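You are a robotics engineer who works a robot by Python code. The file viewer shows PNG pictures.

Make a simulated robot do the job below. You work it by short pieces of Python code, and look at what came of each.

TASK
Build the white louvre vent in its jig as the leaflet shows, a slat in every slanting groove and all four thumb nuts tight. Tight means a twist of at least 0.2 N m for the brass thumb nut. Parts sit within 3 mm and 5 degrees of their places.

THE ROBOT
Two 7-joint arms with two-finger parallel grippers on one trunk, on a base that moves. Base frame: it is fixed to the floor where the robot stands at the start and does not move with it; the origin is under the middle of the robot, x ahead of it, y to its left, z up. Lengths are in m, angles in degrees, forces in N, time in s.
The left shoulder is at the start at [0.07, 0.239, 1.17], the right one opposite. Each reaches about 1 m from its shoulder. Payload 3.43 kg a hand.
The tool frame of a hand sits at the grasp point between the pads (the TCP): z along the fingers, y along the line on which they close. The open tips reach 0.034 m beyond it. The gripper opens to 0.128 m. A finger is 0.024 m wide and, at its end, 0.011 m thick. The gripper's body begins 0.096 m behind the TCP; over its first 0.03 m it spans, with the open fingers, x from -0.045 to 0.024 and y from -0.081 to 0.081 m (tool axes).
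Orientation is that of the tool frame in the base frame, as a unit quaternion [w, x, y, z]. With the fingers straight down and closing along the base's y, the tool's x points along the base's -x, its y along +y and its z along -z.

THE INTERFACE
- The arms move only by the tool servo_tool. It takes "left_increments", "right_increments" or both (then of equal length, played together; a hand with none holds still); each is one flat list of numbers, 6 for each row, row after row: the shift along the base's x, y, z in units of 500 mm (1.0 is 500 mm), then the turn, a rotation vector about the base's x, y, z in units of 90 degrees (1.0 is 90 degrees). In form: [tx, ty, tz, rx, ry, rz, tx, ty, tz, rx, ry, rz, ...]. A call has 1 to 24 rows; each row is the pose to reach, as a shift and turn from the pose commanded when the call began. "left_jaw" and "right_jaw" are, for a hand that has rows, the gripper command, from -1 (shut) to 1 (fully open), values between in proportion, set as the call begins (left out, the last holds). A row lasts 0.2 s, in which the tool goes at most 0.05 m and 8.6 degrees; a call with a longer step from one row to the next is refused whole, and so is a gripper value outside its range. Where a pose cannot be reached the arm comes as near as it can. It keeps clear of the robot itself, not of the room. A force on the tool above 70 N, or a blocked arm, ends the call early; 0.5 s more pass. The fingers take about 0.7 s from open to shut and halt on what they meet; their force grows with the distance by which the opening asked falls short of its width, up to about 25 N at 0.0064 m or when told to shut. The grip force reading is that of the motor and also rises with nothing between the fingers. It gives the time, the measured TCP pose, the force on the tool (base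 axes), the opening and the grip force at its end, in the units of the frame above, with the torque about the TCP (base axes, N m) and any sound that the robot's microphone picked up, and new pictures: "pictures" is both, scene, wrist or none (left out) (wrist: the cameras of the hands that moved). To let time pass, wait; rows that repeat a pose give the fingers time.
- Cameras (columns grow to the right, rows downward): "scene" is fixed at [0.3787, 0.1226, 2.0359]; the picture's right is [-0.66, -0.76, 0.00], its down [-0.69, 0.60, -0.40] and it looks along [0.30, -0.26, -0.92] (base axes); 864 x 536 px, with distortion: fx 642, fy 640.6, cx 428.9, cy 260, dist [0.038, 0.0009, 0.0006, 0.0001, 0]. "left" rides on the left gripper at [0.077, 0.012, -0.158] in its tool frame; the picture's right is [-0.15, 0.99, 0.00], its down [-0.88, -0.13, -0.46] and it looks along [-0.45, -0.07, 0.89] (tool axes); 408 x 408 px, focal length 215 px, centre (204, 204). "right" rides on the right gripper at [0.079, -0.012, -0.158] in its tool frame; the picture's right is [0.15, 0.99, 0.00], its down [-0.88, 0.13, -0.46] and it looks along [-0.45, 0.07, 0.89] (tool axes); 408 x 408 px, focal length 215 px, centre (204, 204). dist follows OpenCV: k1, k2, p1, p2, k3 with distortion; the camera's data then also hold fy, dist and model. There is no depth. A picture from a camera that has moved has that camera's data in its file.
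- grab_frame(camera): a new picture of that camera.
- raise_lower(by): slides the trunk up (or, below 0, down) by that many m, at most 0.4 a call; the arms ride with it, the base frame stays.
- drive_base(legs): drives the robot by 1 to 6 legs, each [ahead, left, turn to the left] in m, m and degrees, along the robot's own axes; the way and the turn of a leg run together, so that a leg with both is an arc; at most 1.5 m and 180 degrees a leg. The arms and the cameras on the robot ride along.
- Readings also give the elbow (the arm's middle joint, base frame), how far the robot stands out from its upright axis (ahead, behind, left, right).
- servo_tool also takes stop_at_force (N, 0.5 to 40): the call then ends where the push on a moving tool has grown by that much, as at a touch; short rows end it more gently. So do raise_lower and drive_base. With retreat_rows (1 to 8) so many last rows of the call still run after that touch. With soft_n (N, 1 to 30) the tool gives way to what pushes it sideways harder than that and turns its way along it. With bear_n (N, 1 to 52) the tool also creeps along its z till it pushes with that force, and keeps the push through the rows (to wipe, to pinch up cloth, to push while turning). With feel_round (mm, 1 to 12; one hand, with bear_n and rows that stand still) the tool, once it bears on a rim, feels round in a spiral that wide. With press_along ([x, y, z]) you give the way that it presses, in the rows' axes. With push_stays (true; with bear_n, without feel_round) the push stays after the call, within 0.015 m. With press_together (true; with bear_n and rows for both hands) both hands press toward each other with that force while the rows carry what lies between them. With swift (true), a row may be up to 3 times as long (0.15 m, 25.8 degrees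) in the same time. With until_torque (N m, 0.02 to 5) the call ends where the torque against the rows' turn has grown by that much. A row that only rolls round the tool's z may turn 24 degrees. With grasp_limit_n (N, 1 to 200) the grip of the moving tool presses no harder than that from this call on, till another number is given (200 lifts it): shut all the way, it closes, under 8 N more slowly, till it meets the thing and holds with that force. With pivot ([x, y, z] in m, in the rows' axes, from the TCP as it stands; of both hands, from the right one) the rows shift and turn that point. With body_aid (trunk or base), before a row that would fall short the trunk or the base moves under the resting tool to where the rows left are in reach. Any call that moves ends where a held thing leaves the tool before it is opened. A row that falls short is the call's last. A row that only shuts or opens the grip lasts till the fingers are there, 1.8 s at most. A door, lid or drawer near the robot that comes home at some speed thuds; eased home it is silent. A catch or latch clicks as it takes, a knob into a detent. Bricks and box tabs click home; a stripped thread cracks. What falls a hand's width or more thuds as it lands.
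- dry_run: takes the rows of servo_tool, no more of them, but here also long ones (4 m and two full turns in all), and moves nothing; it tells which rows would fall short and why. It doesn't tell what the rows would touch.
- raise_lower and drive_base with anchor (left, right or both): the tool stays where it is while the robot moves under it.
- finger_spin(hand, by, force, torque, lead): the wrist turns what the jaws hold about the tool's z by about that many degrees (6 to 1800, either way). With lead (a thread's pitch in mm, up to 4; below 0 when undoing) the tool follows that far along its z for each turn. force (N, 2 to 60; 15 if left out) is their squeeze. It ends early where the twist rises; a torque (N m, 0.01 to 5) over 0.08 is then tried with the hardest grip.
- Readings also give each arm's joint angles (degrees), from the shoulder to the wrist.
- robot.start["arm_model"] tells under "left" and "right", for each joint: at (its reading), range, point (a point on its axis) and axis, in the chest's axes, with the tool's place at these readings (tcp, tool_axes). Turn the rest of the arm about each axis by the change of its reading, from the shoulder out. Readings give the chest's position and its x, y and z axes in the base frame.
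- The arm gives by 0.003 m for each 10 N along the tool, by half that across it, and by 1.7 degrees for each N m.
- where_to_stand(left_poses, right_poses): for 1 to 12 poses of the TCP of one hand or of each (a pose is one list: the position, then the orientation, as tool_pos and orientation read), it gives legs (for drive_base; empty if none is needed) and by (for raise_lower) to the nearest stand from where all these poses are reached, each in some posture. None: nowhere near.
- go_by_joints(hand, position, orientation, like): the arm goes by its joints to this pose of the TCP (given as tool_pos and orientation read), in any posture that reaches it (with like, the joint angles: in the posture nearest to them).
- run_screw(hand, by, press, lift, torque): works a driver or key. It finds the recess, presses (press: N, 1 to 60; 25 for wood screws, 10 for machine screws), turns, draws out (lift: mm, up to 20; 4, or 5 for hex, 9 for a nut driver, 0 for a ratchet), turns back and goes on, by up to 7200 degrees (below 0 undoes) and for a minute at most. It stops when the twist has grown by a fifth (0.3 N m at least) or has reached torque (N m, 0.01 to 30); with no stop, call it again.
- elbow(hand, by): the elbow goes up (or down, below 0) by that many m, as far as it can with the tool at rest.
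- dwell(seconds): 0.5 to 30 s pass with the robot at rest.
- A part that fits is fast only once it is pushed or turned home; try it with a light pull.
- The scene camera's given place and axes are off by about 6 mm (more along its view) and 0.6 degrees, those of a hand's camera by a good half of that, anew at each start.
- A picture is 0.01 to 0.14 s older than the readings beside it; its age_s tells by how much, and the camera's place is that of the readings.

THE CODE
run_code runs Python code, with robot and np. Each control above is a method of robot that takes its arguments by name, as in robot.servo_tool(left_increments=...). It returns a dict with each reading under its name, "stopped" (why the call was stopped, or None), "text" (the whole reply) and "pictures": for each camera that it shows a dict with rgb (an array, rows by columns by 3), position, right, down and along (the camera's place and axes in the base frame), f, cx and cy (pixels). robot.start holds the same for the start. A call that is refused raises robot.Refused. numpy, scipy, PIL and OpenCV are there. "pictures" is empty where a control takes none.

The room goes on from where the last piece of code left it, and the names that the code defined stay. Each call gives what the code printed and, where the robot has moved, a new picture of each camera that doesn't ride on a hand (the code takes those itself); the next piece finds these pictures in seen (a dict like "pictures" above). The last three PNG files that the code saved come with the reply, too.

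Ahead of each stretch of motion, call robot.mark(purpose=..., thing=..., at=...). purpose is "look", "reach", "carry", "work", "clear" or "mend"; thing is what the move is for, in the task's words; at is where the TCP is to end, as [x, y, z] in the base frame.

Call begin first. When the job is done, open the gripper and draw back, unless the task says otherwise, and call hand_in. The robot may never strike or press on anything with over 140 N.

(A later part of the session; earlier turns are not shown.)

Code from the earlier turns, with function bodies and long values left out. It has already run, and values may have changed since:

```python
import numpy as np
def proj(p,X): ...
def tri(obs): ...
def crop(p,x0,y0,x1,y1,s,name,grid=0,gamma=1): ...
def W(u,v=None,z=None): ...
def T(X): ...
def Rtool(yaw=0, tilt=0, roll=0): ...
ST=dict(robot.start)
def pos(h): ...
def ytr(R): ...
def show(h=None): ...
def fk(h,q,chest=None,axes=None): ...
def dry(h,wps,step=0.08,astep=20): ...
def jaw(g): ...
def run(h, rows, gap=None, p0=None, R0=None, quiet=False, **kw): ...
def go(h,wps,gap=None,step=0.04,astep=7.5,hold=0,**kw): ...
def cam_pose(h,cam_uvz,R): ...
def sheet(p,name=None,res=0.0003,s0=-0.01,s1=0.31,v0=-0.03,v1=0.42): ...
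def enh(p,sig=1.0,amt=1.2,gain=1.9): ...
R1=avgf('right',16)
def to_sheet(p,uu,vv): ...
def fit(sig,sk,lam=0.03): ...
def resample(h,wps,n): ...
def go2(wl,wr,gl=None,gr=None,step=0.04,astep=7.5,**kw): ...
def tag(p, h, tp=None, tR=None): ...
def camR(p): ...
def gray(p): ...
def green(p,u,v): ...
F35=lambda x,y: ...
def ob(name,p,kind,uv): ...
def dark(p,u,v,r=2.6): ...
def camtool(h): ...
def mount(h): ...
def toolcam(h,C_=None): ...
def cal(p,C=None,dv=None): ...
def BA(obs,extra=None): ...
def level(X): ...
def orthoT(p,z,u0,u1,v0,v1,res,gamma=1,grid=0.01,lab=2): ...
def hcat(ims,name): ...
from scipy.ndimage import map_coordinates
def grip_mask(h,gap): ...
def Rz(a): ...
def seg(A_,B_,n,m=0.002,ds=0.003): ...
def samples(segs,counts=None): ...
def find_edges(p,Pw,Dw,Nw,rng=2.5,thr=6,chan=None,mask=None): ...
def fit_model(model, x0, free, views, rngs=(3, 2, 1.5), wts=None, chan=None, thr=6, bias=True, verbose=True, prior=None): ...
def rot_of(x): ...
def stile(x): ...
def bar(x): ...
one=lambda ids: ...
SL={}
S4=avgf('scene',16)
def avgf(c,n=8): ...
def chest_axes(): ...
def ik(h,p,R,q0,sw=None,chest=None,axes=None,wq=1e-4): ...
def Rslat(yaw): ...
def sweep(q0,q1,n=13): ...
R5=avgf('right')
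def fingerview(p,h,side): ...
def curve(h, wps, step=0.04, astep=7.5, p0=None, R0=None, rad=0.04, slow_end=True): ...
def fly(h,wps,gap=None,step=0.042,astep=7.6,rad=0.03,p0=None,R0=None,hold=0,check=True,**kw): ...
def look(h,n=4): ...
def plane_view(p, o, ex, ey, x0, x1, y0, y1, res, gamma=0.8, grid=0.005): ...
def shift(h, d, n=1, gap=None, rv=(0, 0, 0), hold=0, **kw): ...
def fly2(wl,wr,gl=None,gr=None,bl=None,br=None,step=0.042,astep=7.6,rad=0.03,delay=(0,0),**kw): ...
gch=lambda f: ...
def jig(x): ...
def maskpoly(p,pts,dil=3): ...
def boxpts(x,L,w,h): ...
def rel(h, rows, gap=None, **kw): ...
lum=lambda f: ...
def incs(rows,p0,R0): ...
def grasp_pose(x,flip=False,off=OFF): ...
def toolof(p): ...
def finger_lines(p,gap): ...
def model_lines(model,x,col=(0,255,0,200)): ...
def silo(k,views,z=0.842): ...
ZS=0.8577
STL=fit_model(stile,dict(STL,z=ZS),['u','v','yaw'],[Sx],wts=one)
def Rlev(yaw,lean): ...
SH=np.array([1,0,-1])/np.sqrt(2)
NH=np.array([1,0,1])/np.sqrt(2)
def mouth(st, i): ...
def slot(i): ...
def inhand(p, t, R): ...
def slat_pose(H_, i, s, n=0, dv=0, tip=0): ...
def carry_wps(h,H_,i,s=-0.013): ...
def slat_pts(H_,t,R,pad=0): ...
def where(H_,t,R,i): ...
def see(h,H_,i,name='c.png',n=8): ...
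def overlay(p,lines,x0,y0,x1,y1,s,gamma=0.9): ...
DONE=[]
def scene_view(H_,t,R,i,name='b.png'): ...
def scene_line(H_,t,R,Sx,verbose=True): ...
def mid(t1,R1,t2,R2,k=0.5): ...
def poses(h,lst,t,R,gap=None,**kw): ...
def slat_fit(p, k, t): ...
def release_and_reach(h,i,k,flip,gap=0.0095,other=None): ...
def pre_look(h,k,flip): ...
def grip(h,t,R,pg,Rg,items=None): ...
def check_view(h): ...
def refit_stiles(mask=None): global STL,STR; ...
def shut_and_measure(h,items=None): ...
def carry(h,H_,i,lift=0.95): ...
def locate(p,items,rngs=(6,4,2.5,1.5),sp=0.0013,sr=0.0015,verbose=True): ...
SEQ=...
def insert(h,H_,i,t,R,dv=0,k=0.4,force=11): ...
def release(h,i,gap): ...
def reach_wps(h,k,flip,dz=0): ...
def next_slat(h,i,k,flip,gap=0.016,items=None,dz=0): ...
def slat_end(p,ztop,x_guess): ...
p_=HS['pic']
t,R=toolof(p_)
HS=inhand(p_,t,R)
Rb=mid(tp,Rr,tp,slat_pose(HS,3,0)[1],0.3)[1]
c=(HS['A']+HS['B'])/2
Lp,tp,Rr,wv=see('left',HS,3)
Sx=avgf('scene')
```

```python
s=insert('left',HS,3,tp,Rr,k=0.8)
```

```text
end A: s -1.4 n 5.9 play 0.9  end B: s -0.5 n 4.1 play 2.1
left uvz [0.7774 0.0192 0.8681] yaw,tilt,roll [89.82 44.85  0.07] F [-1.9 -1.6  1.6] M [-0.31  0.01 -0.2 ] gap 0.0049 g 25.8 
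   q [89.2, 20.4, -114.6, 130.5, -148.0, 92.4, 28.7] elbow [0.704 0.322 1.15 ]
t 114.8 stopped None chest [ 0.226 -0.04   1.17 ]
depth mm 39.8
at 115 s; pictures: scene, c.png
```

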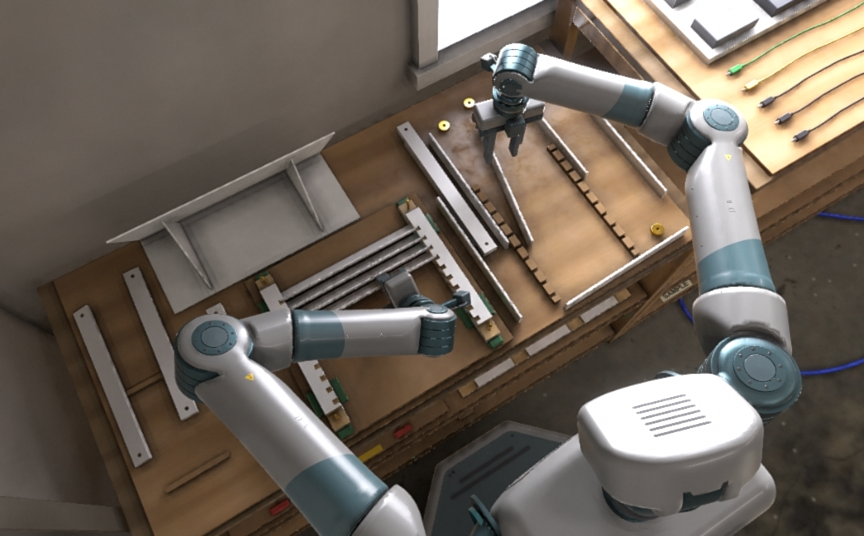

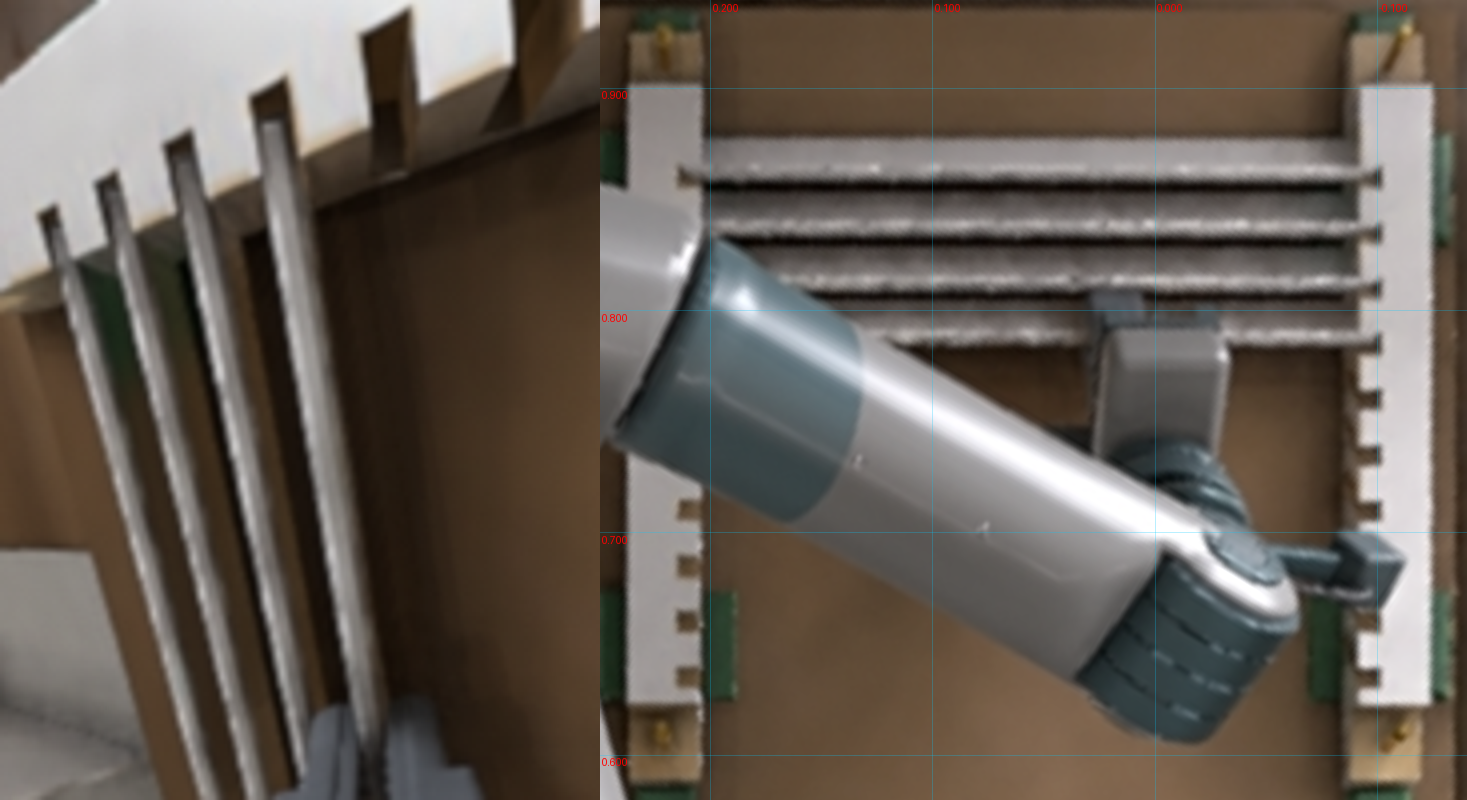

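```python
release('left',3,0.016)
RLx=dict(u=0.7484,v=0.3328,yaw=-0.97)
Rw=Rtool(180+RLx['yaw']);pw=np.array([RLx['u'],RLx['v'],0.92])+0.06*T(Rw[:,0])
t_=T(pos('left'));a=t_-0.05*SH;b=pw+[0,0,0.02];wl=[(a,None)]
for f in(0.25,0.5,0.75):wl.append((a+(b-a)*f+[0,0,0.045*np.sin(np.pi*f)],Rlev(90+89*f,45*(1-f))))
wl+=[(b,Rw),(pw,Rw)]
pg,Rg=grasp_pose(SL['G'],True)
robot.mark(purpose='reach',thing='slat 5',at=list(W(pg)))
fly2(wl,[(pg+[0,0,0.02],Rg),(pg,Rg)],gr=0.018,delay=(0,13),rad=0.02);show()
HS=shut_and_measure('right')
Sx=refit_stiles();orthoT(Sx,ZS,0.58,0.94,-0.14,0.25,0.0004,0.9,0.1,1).save('b.png')
Lp=avgf('left');crop(Lp,0,0,408,300,3,'c.png',20,0.9);
```

```text
left uvz [0.8099 0.3318 0.9203] yaw,tilt,roll [178.79  -0.02   0.23] F [ 0.   0.3 -0.2] M [-0.02 -0.    0.02] gap 0.016 g 0.1 
   q [90.3, 57.7, -92.2, 103.2, -90.7, 88.2, 44.1] elbow [0.546 0.546 1.17 ]
right uvz [ 0.9058 -0.3272  0.8596] yaw,tilt,roll [167.55   0.11  -0.12] F [0.1 0.  0.5] M [-0.01 -0.    0.  ] gap 0.0177 g 0.3 
   q [77.5, 40.4, -80.2, 83.7, 80.1, -90.4, -125.2] elbow [ 0.632 -0.53   1.102]
t 120.0 stopped None chest [ 0.227 -0.039  1.171]
right uvz [ 0.9057 -0.3268  0.8598] yaw,tilt,roll [167.69  -0.    -0.11] F [0.1 0.2 0.5] M [0.06 0.06 0.02] gap 0.005 g 24.8 
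   q [77.5, 40.4, -80.2, 83.6, 80.1, -90.4, -125.1] elbow [ 0.632 -0.53   1.102]
t 120.6 stopped None chest [ 0.227 -0.039  1.171]
[ 0.90982317 -0.32639339  0.86004084] [167.56  -0.07  -0.15]
  end step 169 of level 189 -> 76
end x 0.1201 y0 0.0000 yaw 0.00 top z 0.0180 lead z 0.0508 0.0510
{'u': 0.7629, 'v': 0.2206, 'yaw': -0.0} bias [0.25] n [121] med 0.06
{'u': 0.7624, 'v': -0.1076, 'yaw': 179.79} bias [0.14] n [122] med 0.06
at 121 s; pictures: scene, a.png, b.png, c.png
```

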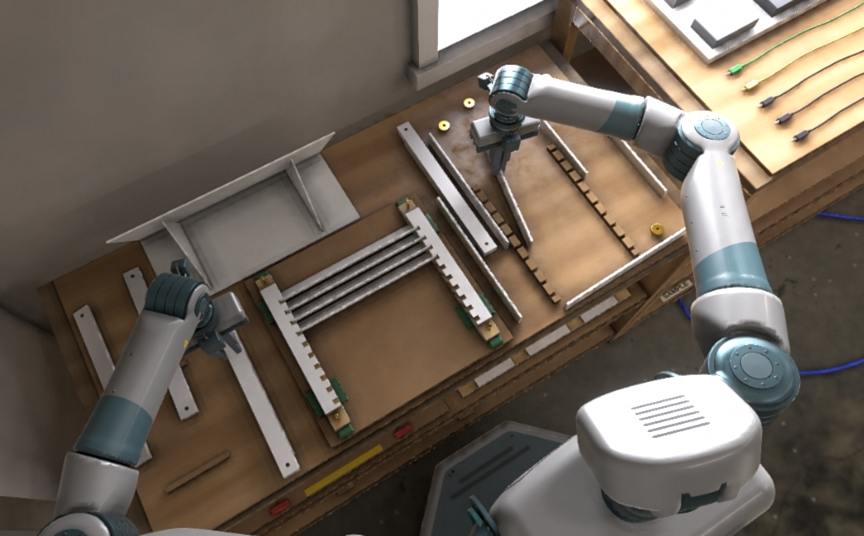

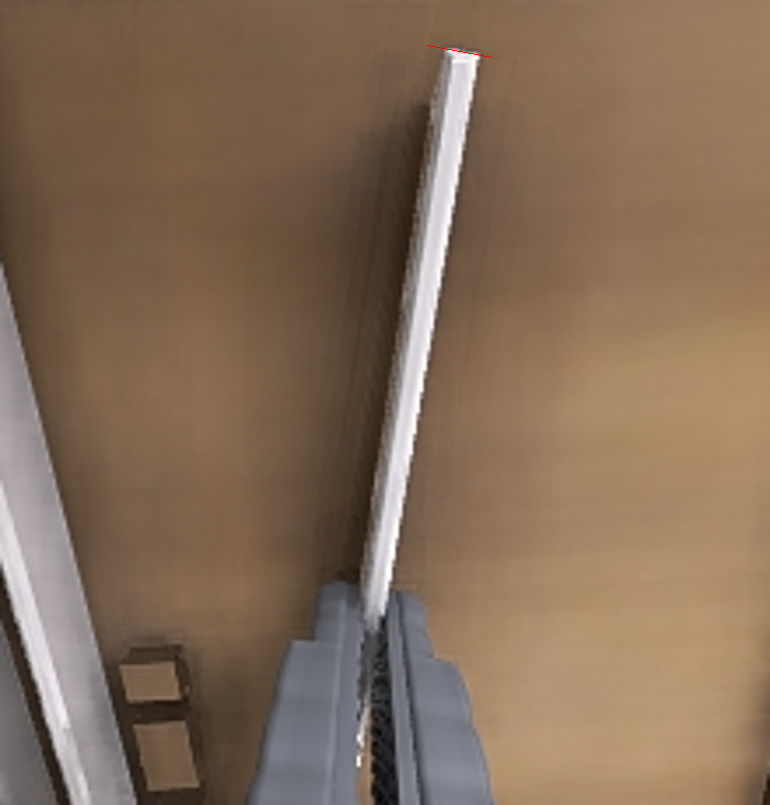

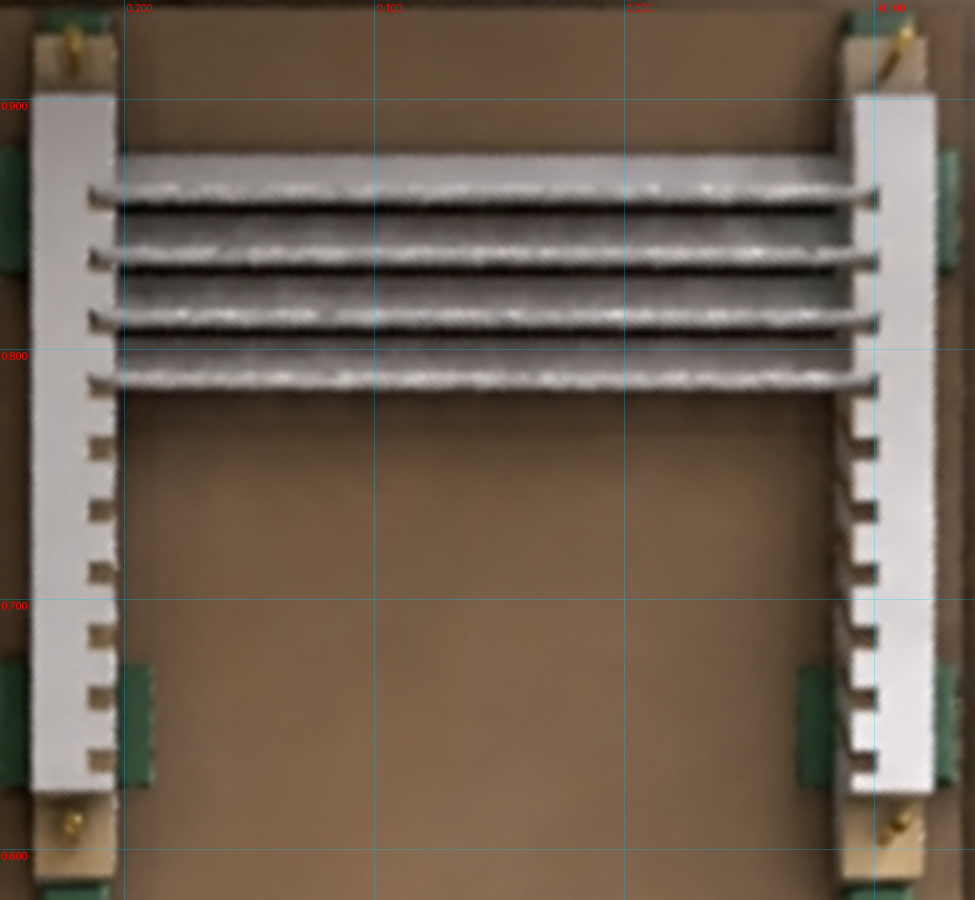

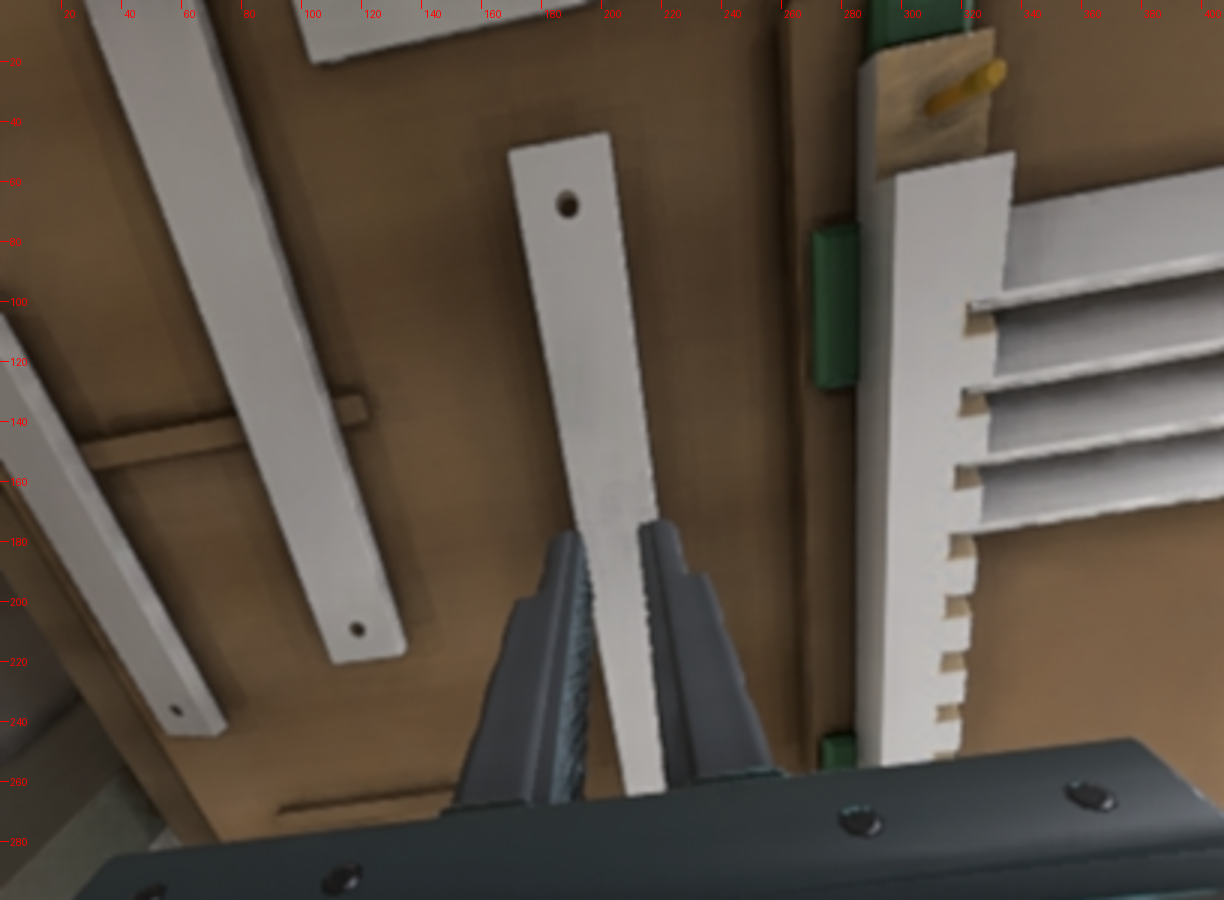

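```python
L10=Lp
carry('right',HS,4)
Rp,tp,Rr,wv=see('right',HS,4);Sx=scene_view(HS,tp,Rr,4);scene_line(HS,tp,Rr,Sx)
```

```text
>> ["right joints allow a turn about the tool's z of: [150.0, -170.0]"]
right uvz [0.7299 0.0192 0.9004] yaw,tilt,roll [89.93 45.08 -0.05] F [ 0.5  0.8 -0.8] M [ 0.    0.   -0.01] gap 0.005 g 25.2 
   q [86.0, 3.6, -104.8, 126.5, 40.2, -106.3, 32.4] elbow [ 0.719 -0.272  1.132]
t 124.4 stopped None chest [ 0.226 -0.036  1.169]
view shift mm [-1.5  2.3 -1.2] deg [-1.02  0.07 -0.01] bias 0.07 n [62, 14] med 0.16
[0.72879604 0.01911898 0.89770449] [89.86 44.98 -1.02]
  end A: s -1.2 n 7.3 play -0.1  end B: s 2.4 n 3.6 play 2.3
  scene: n error at A 0.1 at B 1.6 (n=42, med 0.08)
  scene: n error at A 0.4 at B 2.2 (n=37, med 1.37)
at 124 s; pictures: scene, c.png, b.png
```

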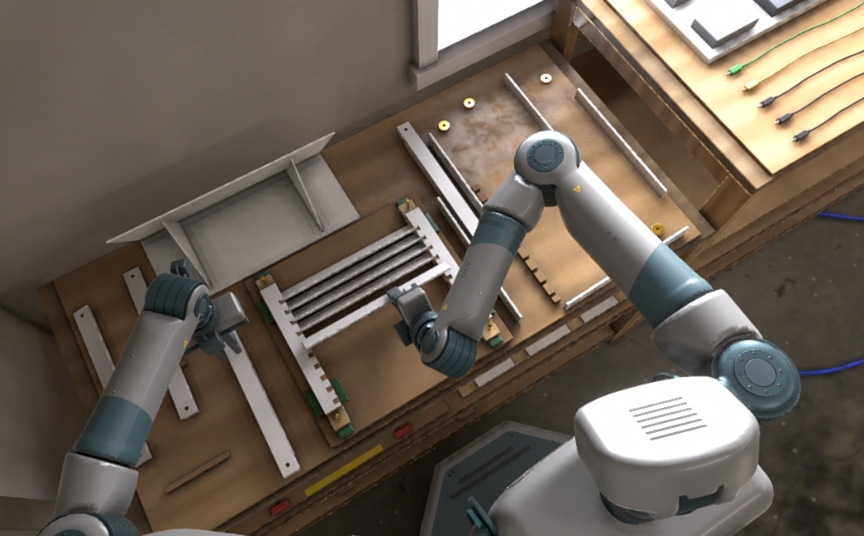

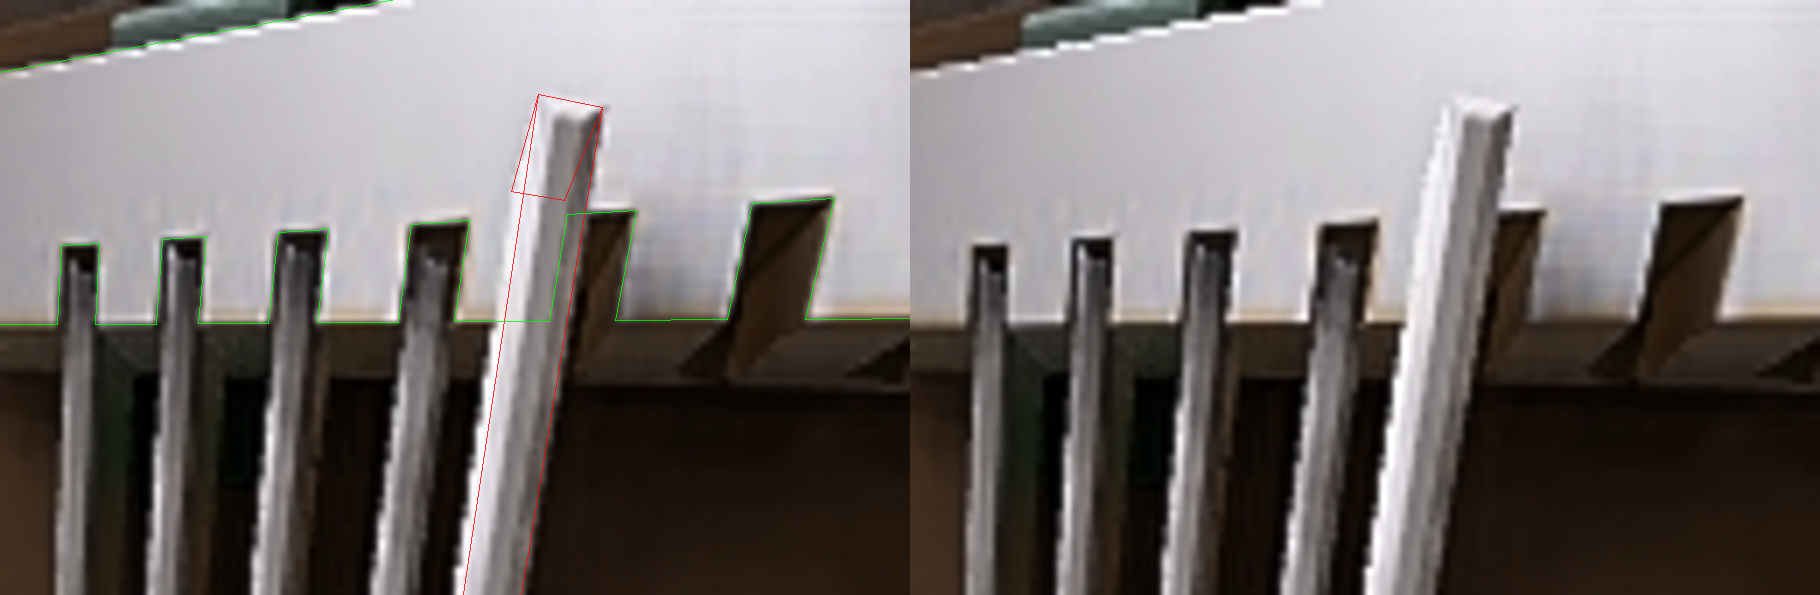

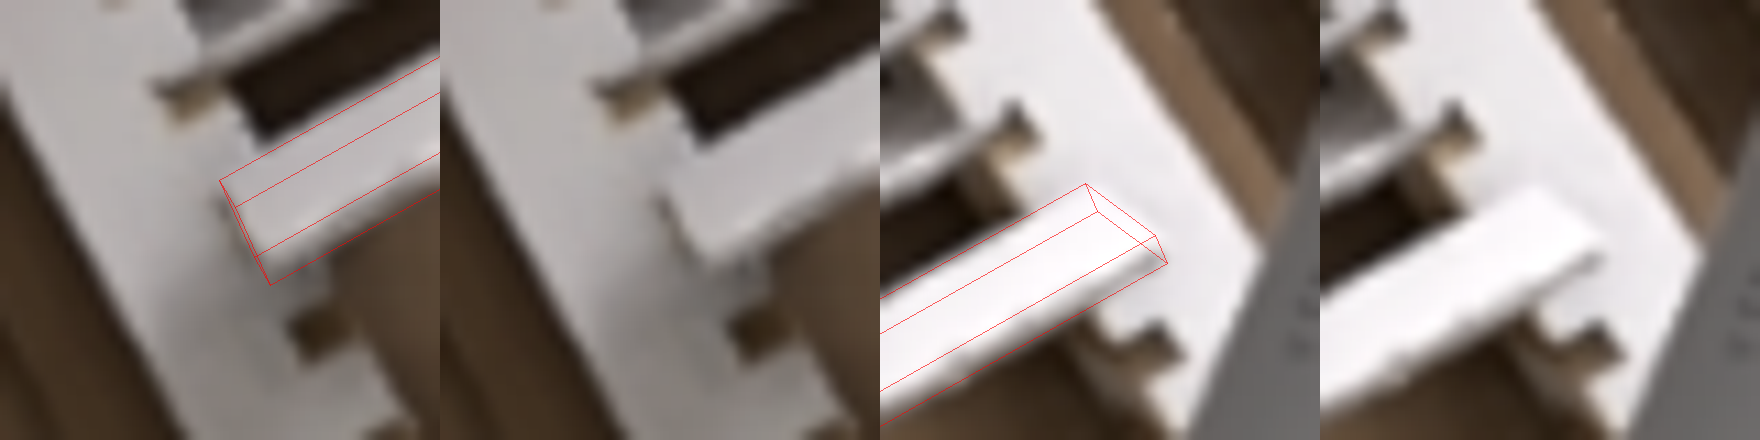

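```python
USEJ=False
Rp,tp,Rr,wv=see('right',HS,4);Sx=avgf('scene');scene_line(HS,tp,Rr,Sx)
Lp=avgf('left');locate(Lp,[(stile,STL)]);P_=W(slat_pts(HS,tp,Rr));L=[(P_[[4,5,7,6,4]],(255,0,0,160))]+[(P_[[k,k+4]],(255,0,0,160)) for k in range(4)]
hcat([overlay(Lp,l,300,160,380,230,10) for l in(L,[])],'b.png')
```

```text
view shift mm [-1.3 -0.3 -0.2] deg [-0.04  0.1  -0.06] bias -0.05 n [62] med 0.13
[0.72893934 0.01842785 0.89987438] [89.8  44.94 -0.08]
  end A: s -1.3 n 7.4 play -0.2  end B: s -1.2 n 7.7 play 2.4
  scene: n error at A 0.0 at B -0.7 (n=42, med 0.08)
  scene: n error at A 3.1 at B -0.3 (n=39, med 1.01)
view shift mm [ 1.9 -0.1 -2.3] deg [-0.02  0.   -0.01] bias 0.02 n [97] med 0.09
at 124 s; pictures: c.png, b.png
```

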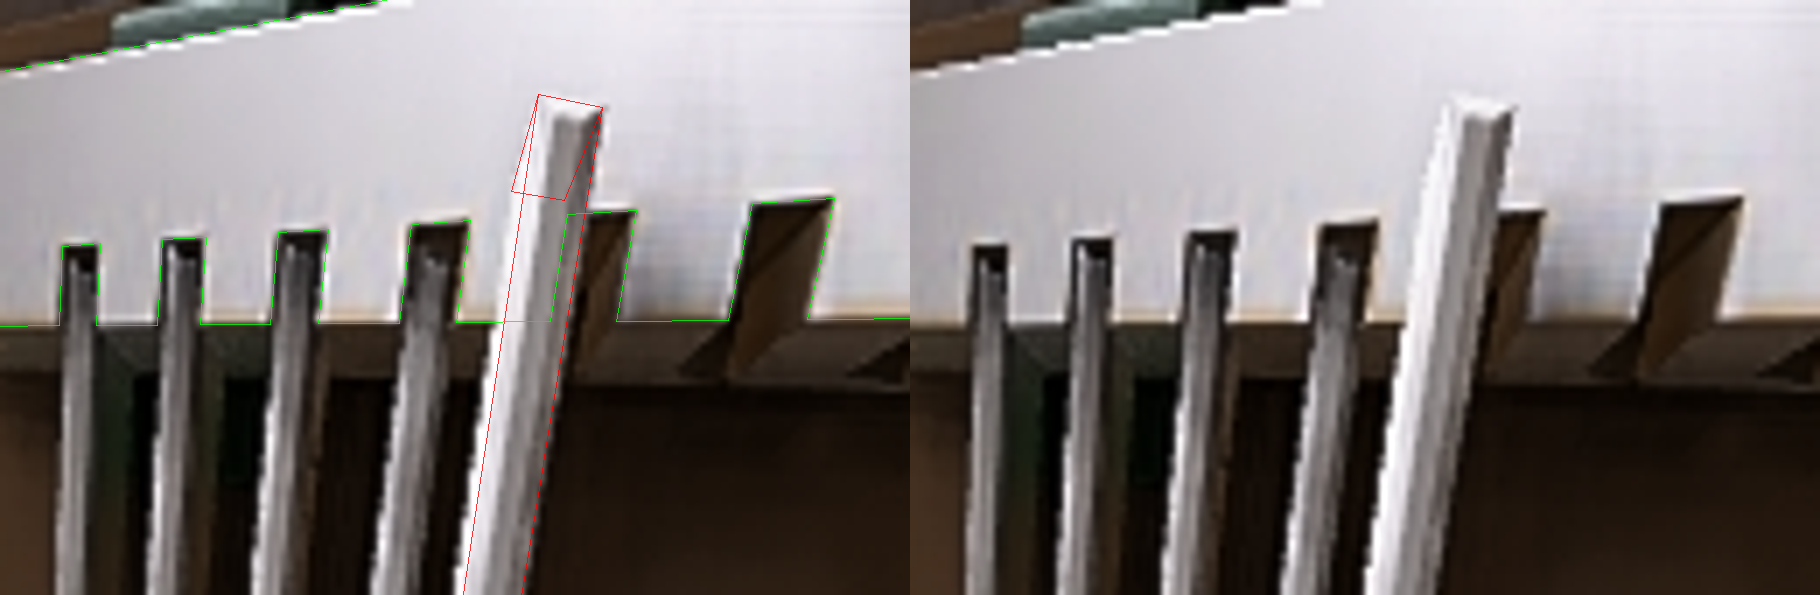

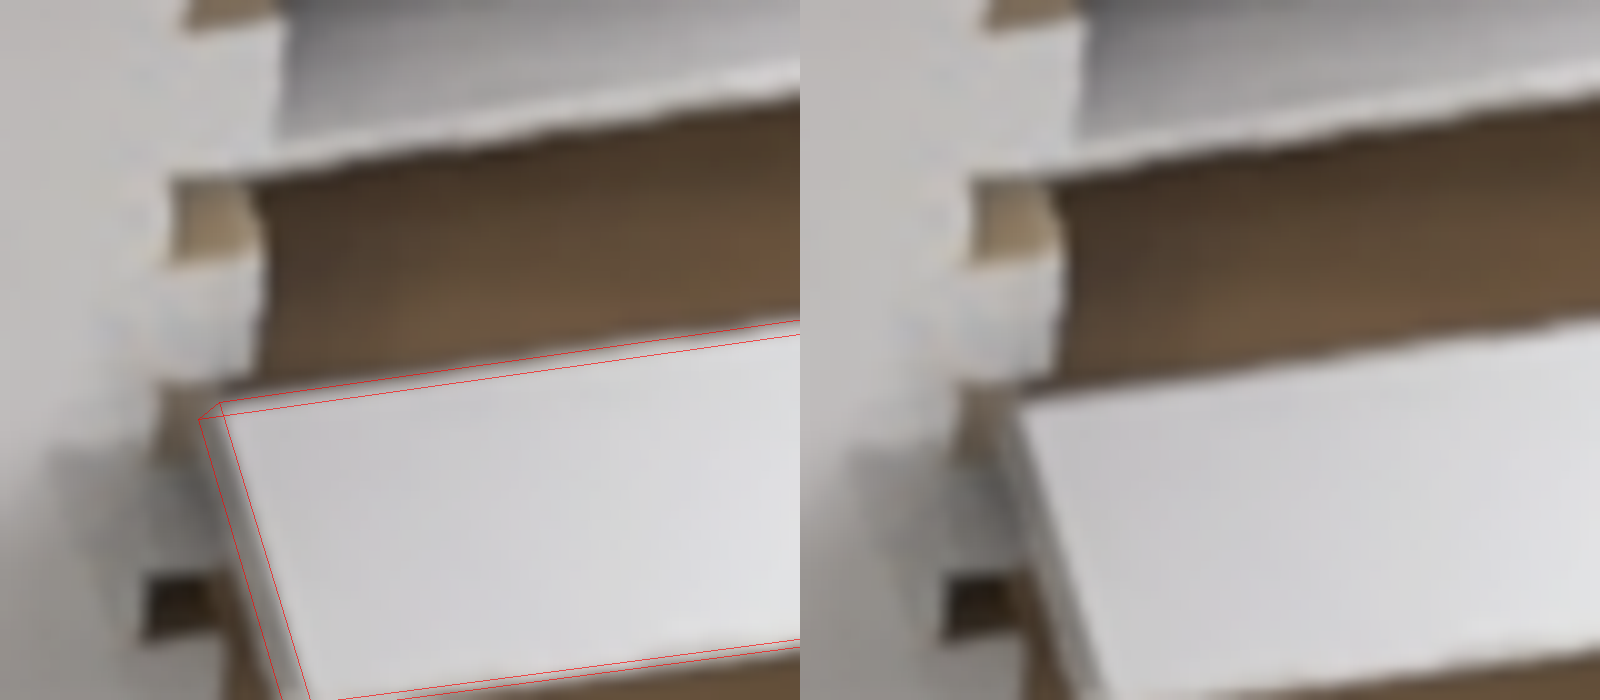

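```python
s=insert('right',HS,4,tp,Rr,k=0.8)
```

```text
end A: s -1.3 n 7.4 play -0.2  end B: s -1.2 n 7.7 play 2.4
right uvz [0.7523 0.0212 0.8678] yaw,tilt,roll [89.93 45.08 -0.05] F [-3.1 -1.7  7.1] M [-0.03 -0.02 -0.02] gap 0.005 g 24.9 
   q [90.8, 2.1, -113.1, 122.0, 40.5, -96.6, 36.6] elbow [ 0.719 -0.263  1.154]
t 127.6 stopped None chest [ 0.225 -0.039  1.163]
depth mm 37.6
at 128 s; pictures: scene, c.png
```

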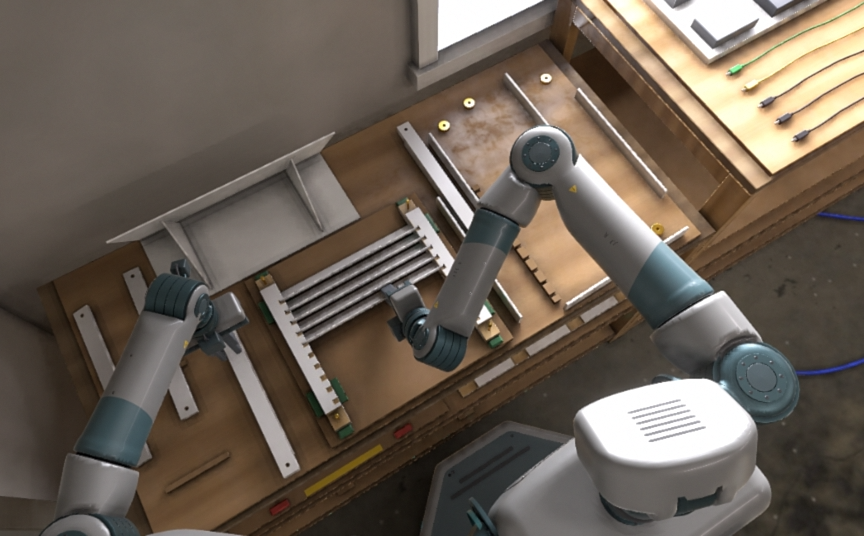

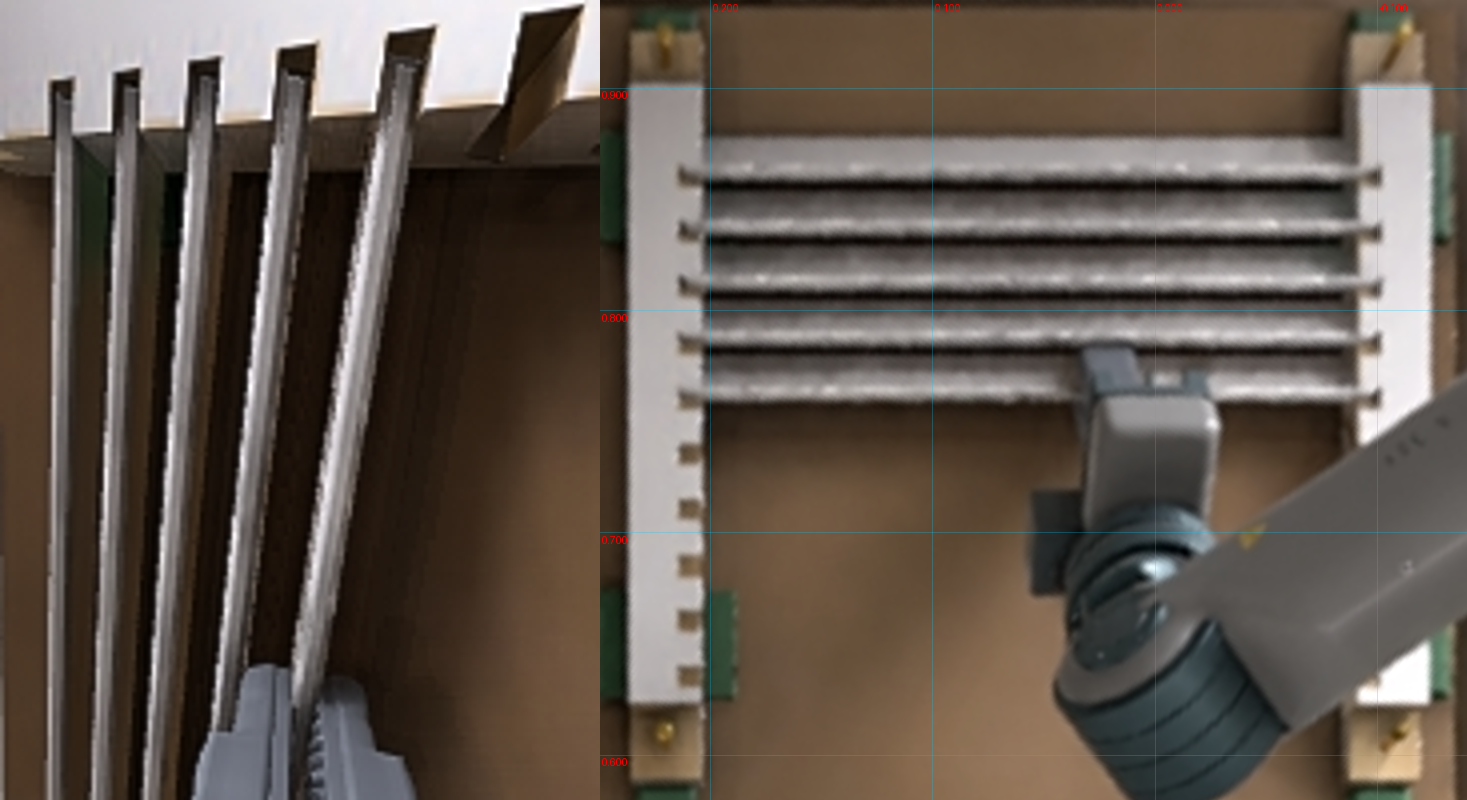

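```python
for i in range(5,10):
    p,R=slat_pose(HS,i,-0.0015,0.0065);e=p+0.02*NH+[0,0,0.04];ph=slat_pose(HS,i,0.04)[0]
    print(i,dry('right',[(e,R),(p,R),(ph,R),(ph-0.05*SH,R)],0.04)['text'])
# neighbouring bench: top corner and rim
crop(R1,0,55,135,230,6,'a.png',10,1.0);crop(R5,0,0,135,230,5,'b.png',10,1.0);crop(S4,640,120,800,260,6,'c.png',10,1.0);
```

```text
5 every row is in reach
6 every row is in reach
7 every row is in reach
8 every row is in reach
9 every row is in reach
at 128 s; pictures: scene, a.png, b.png, c.png
```

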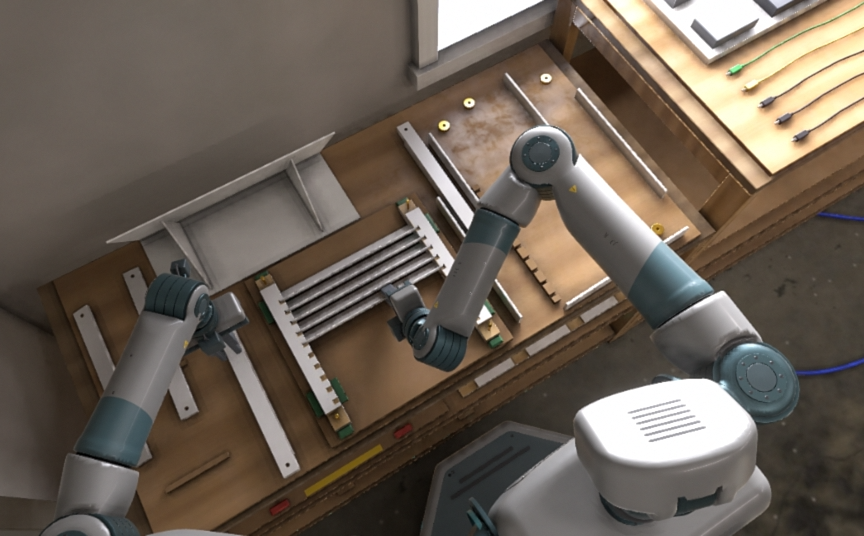

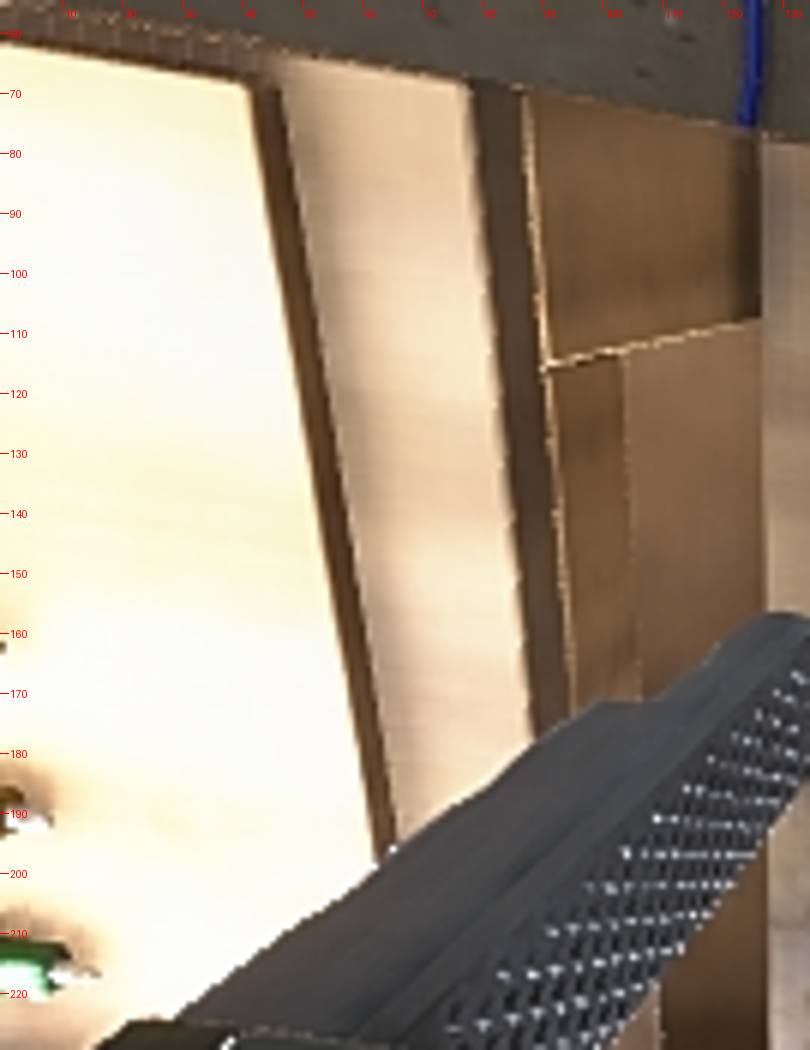

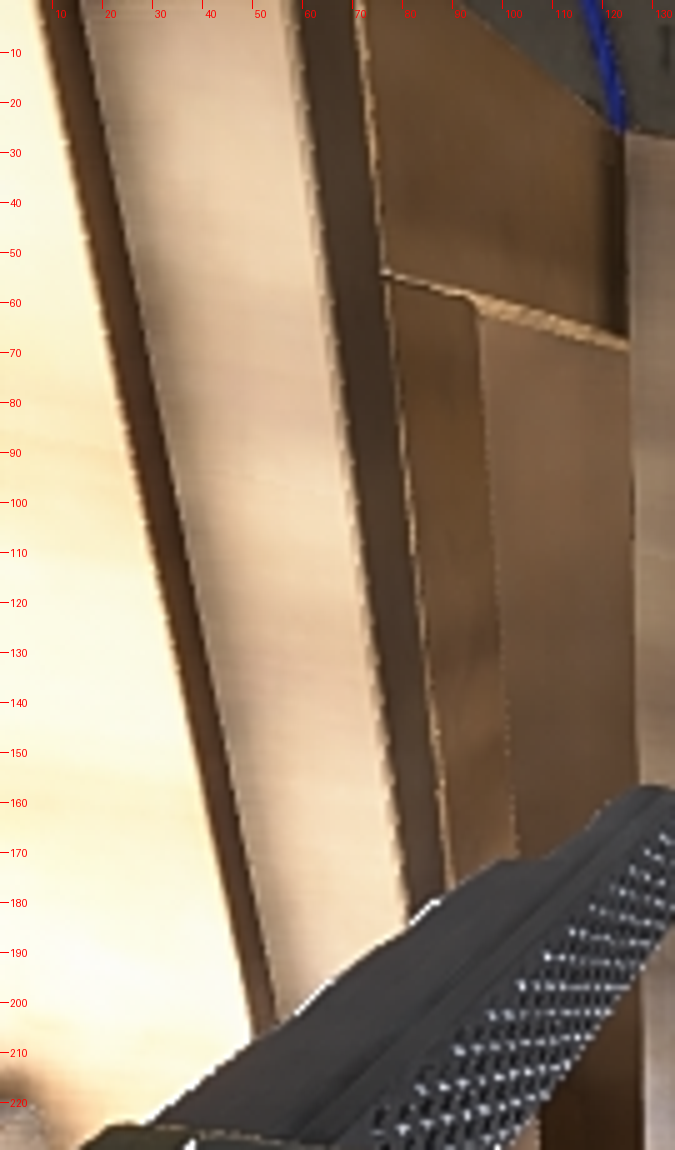

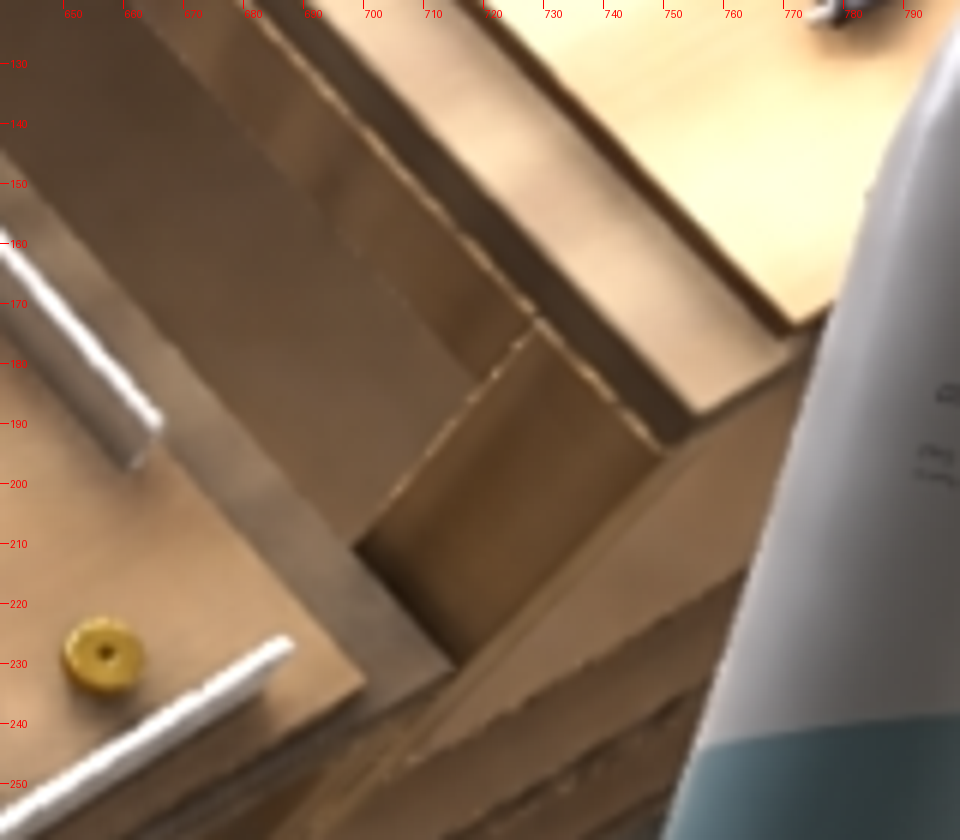

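```python
for o in ([(R1,88.8,115.7),(R5,76.3,54),(S4,729,172)],[(R1,76.5,68.5),(S4,755,188.5)],[(R1,39,69),(S4,771.5,173)],[(R1,85.5,69),(S4,750,194.5)]):
    X,e=tri([(cal(p),u,v) for p,u,v in o]);print(T(X).round(4),e)
HS=next_slat('right',4,'H',False,dz=0.001)
Sx=refit_stiles()
carry('right',HS,5)
Rp,tp,Rr,wv=see('right',HS,5);Sx=avgf('scene');scene_line(HS,tp,Rr,Sx)
```

```text
[ 0.61   -0.6555  0.949 ] [array([0.7, 0.3]), array([-0.8, -0.1]), array([0.2, 0.2])]
[ 0.5523 -0.6554  0.9712] [array([0.3, 0.4]), array([0.3, 0. ])]
[ 0.5593 -0.6933  0.9846] [array([0.1, 0.1]), array([ 0.1, -0. ])]
[ 0.551  -0.6534  0.9521] [array([0.2, 0.3]), array([0.2, 0. ])]
  >> ["right joints allow a turn about the tool's z of: [150.0, -190.0]"]
right uvz [ 0.9169 -0.4827  0.8603] yaw,tilt,roll [-0.28  0.01 -0.11] F [ 0.2 -0.2  0.9] M [-0.02  0.01  0.02] gap 0.0159 g 0.0 
   q [85.7, 49.8, -93.3, 72.8, 89.0, -82.8, 23.6] elbow [ 0.594 -0.586  1.141]
t 132.3 stopped None chest [ 0.226 -0.039  1.166]
[0.746, 0.299, 0.659, 0.617]
right uvz [ 0.9167 -0.4831  0.8603] yaw,tilt,roll [-0.17  0.01 -0.11] F [-0.5  0.7  0.8] M [ 0.01 -0.06  0.03] gap 0.0048 g 25.1 
   q [85.7, 49.9, -93.3, 72.9, 89.0, -82.7, 23.5] elbow [ 0.593 -0.583  1.142]
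t 132.8 stopped None chest [ 0.226 -0.039  1.166]
[ 0.91702401 -0.48246569  0.86025198] [-0.2   0.24 -0.14]
  end step 156 of level 248 -> 97
end x 0.1252 y0 0.0000 yaw 0.00 top z 0.0177 lead z 0.0505 0.0519
{'u': 0.7632, 'v': 0.2206, 'yaw': 0.02} bias [0.26] n [116] med 0.06
{'u': 0.7628, 'v': -0.108, 'yaw': 179.89} bias [0.14] n [116] med 0.08
  >> ["right joints allow a turn about the tool's z of: [140.0, -130.0]"]
right uvz [0.7033 0.0246 0.9028] yaw,tilt,roll [90.   45.24  0.35] F [-0.   0.2 -0.8] M [-0.01  0.03  0.  ] gap 0.0048 g 24.5 
   q [94.5, -1.4, -110.8, 129.2, 46.7, -102.3, 43.9] elbow [ 0.719 -0.236  1.183]
t 137.0 stopped None chest [ 0.226 -0.037  1.162]
view shift mm [-1.2 -0.6 -1.9] deg [-0.03  0.06 -0.02] bias -0.09 n [50] med 0.13
[0.70341791 0.02392932 0.90026806] [90.09 45.13  0.55]
  end A: s -1.5 n 6.8 play 1.0  end B: s -2.7 n 8.0 play 1.5
  scene: n error at A -0.3 at B -0.9 (n=42, med 0.11)
  scene: n error at A 1.8 at B 2.2 (n=41, med 0.69)
at 137 s; pictures: scene, a.png, c.png
```

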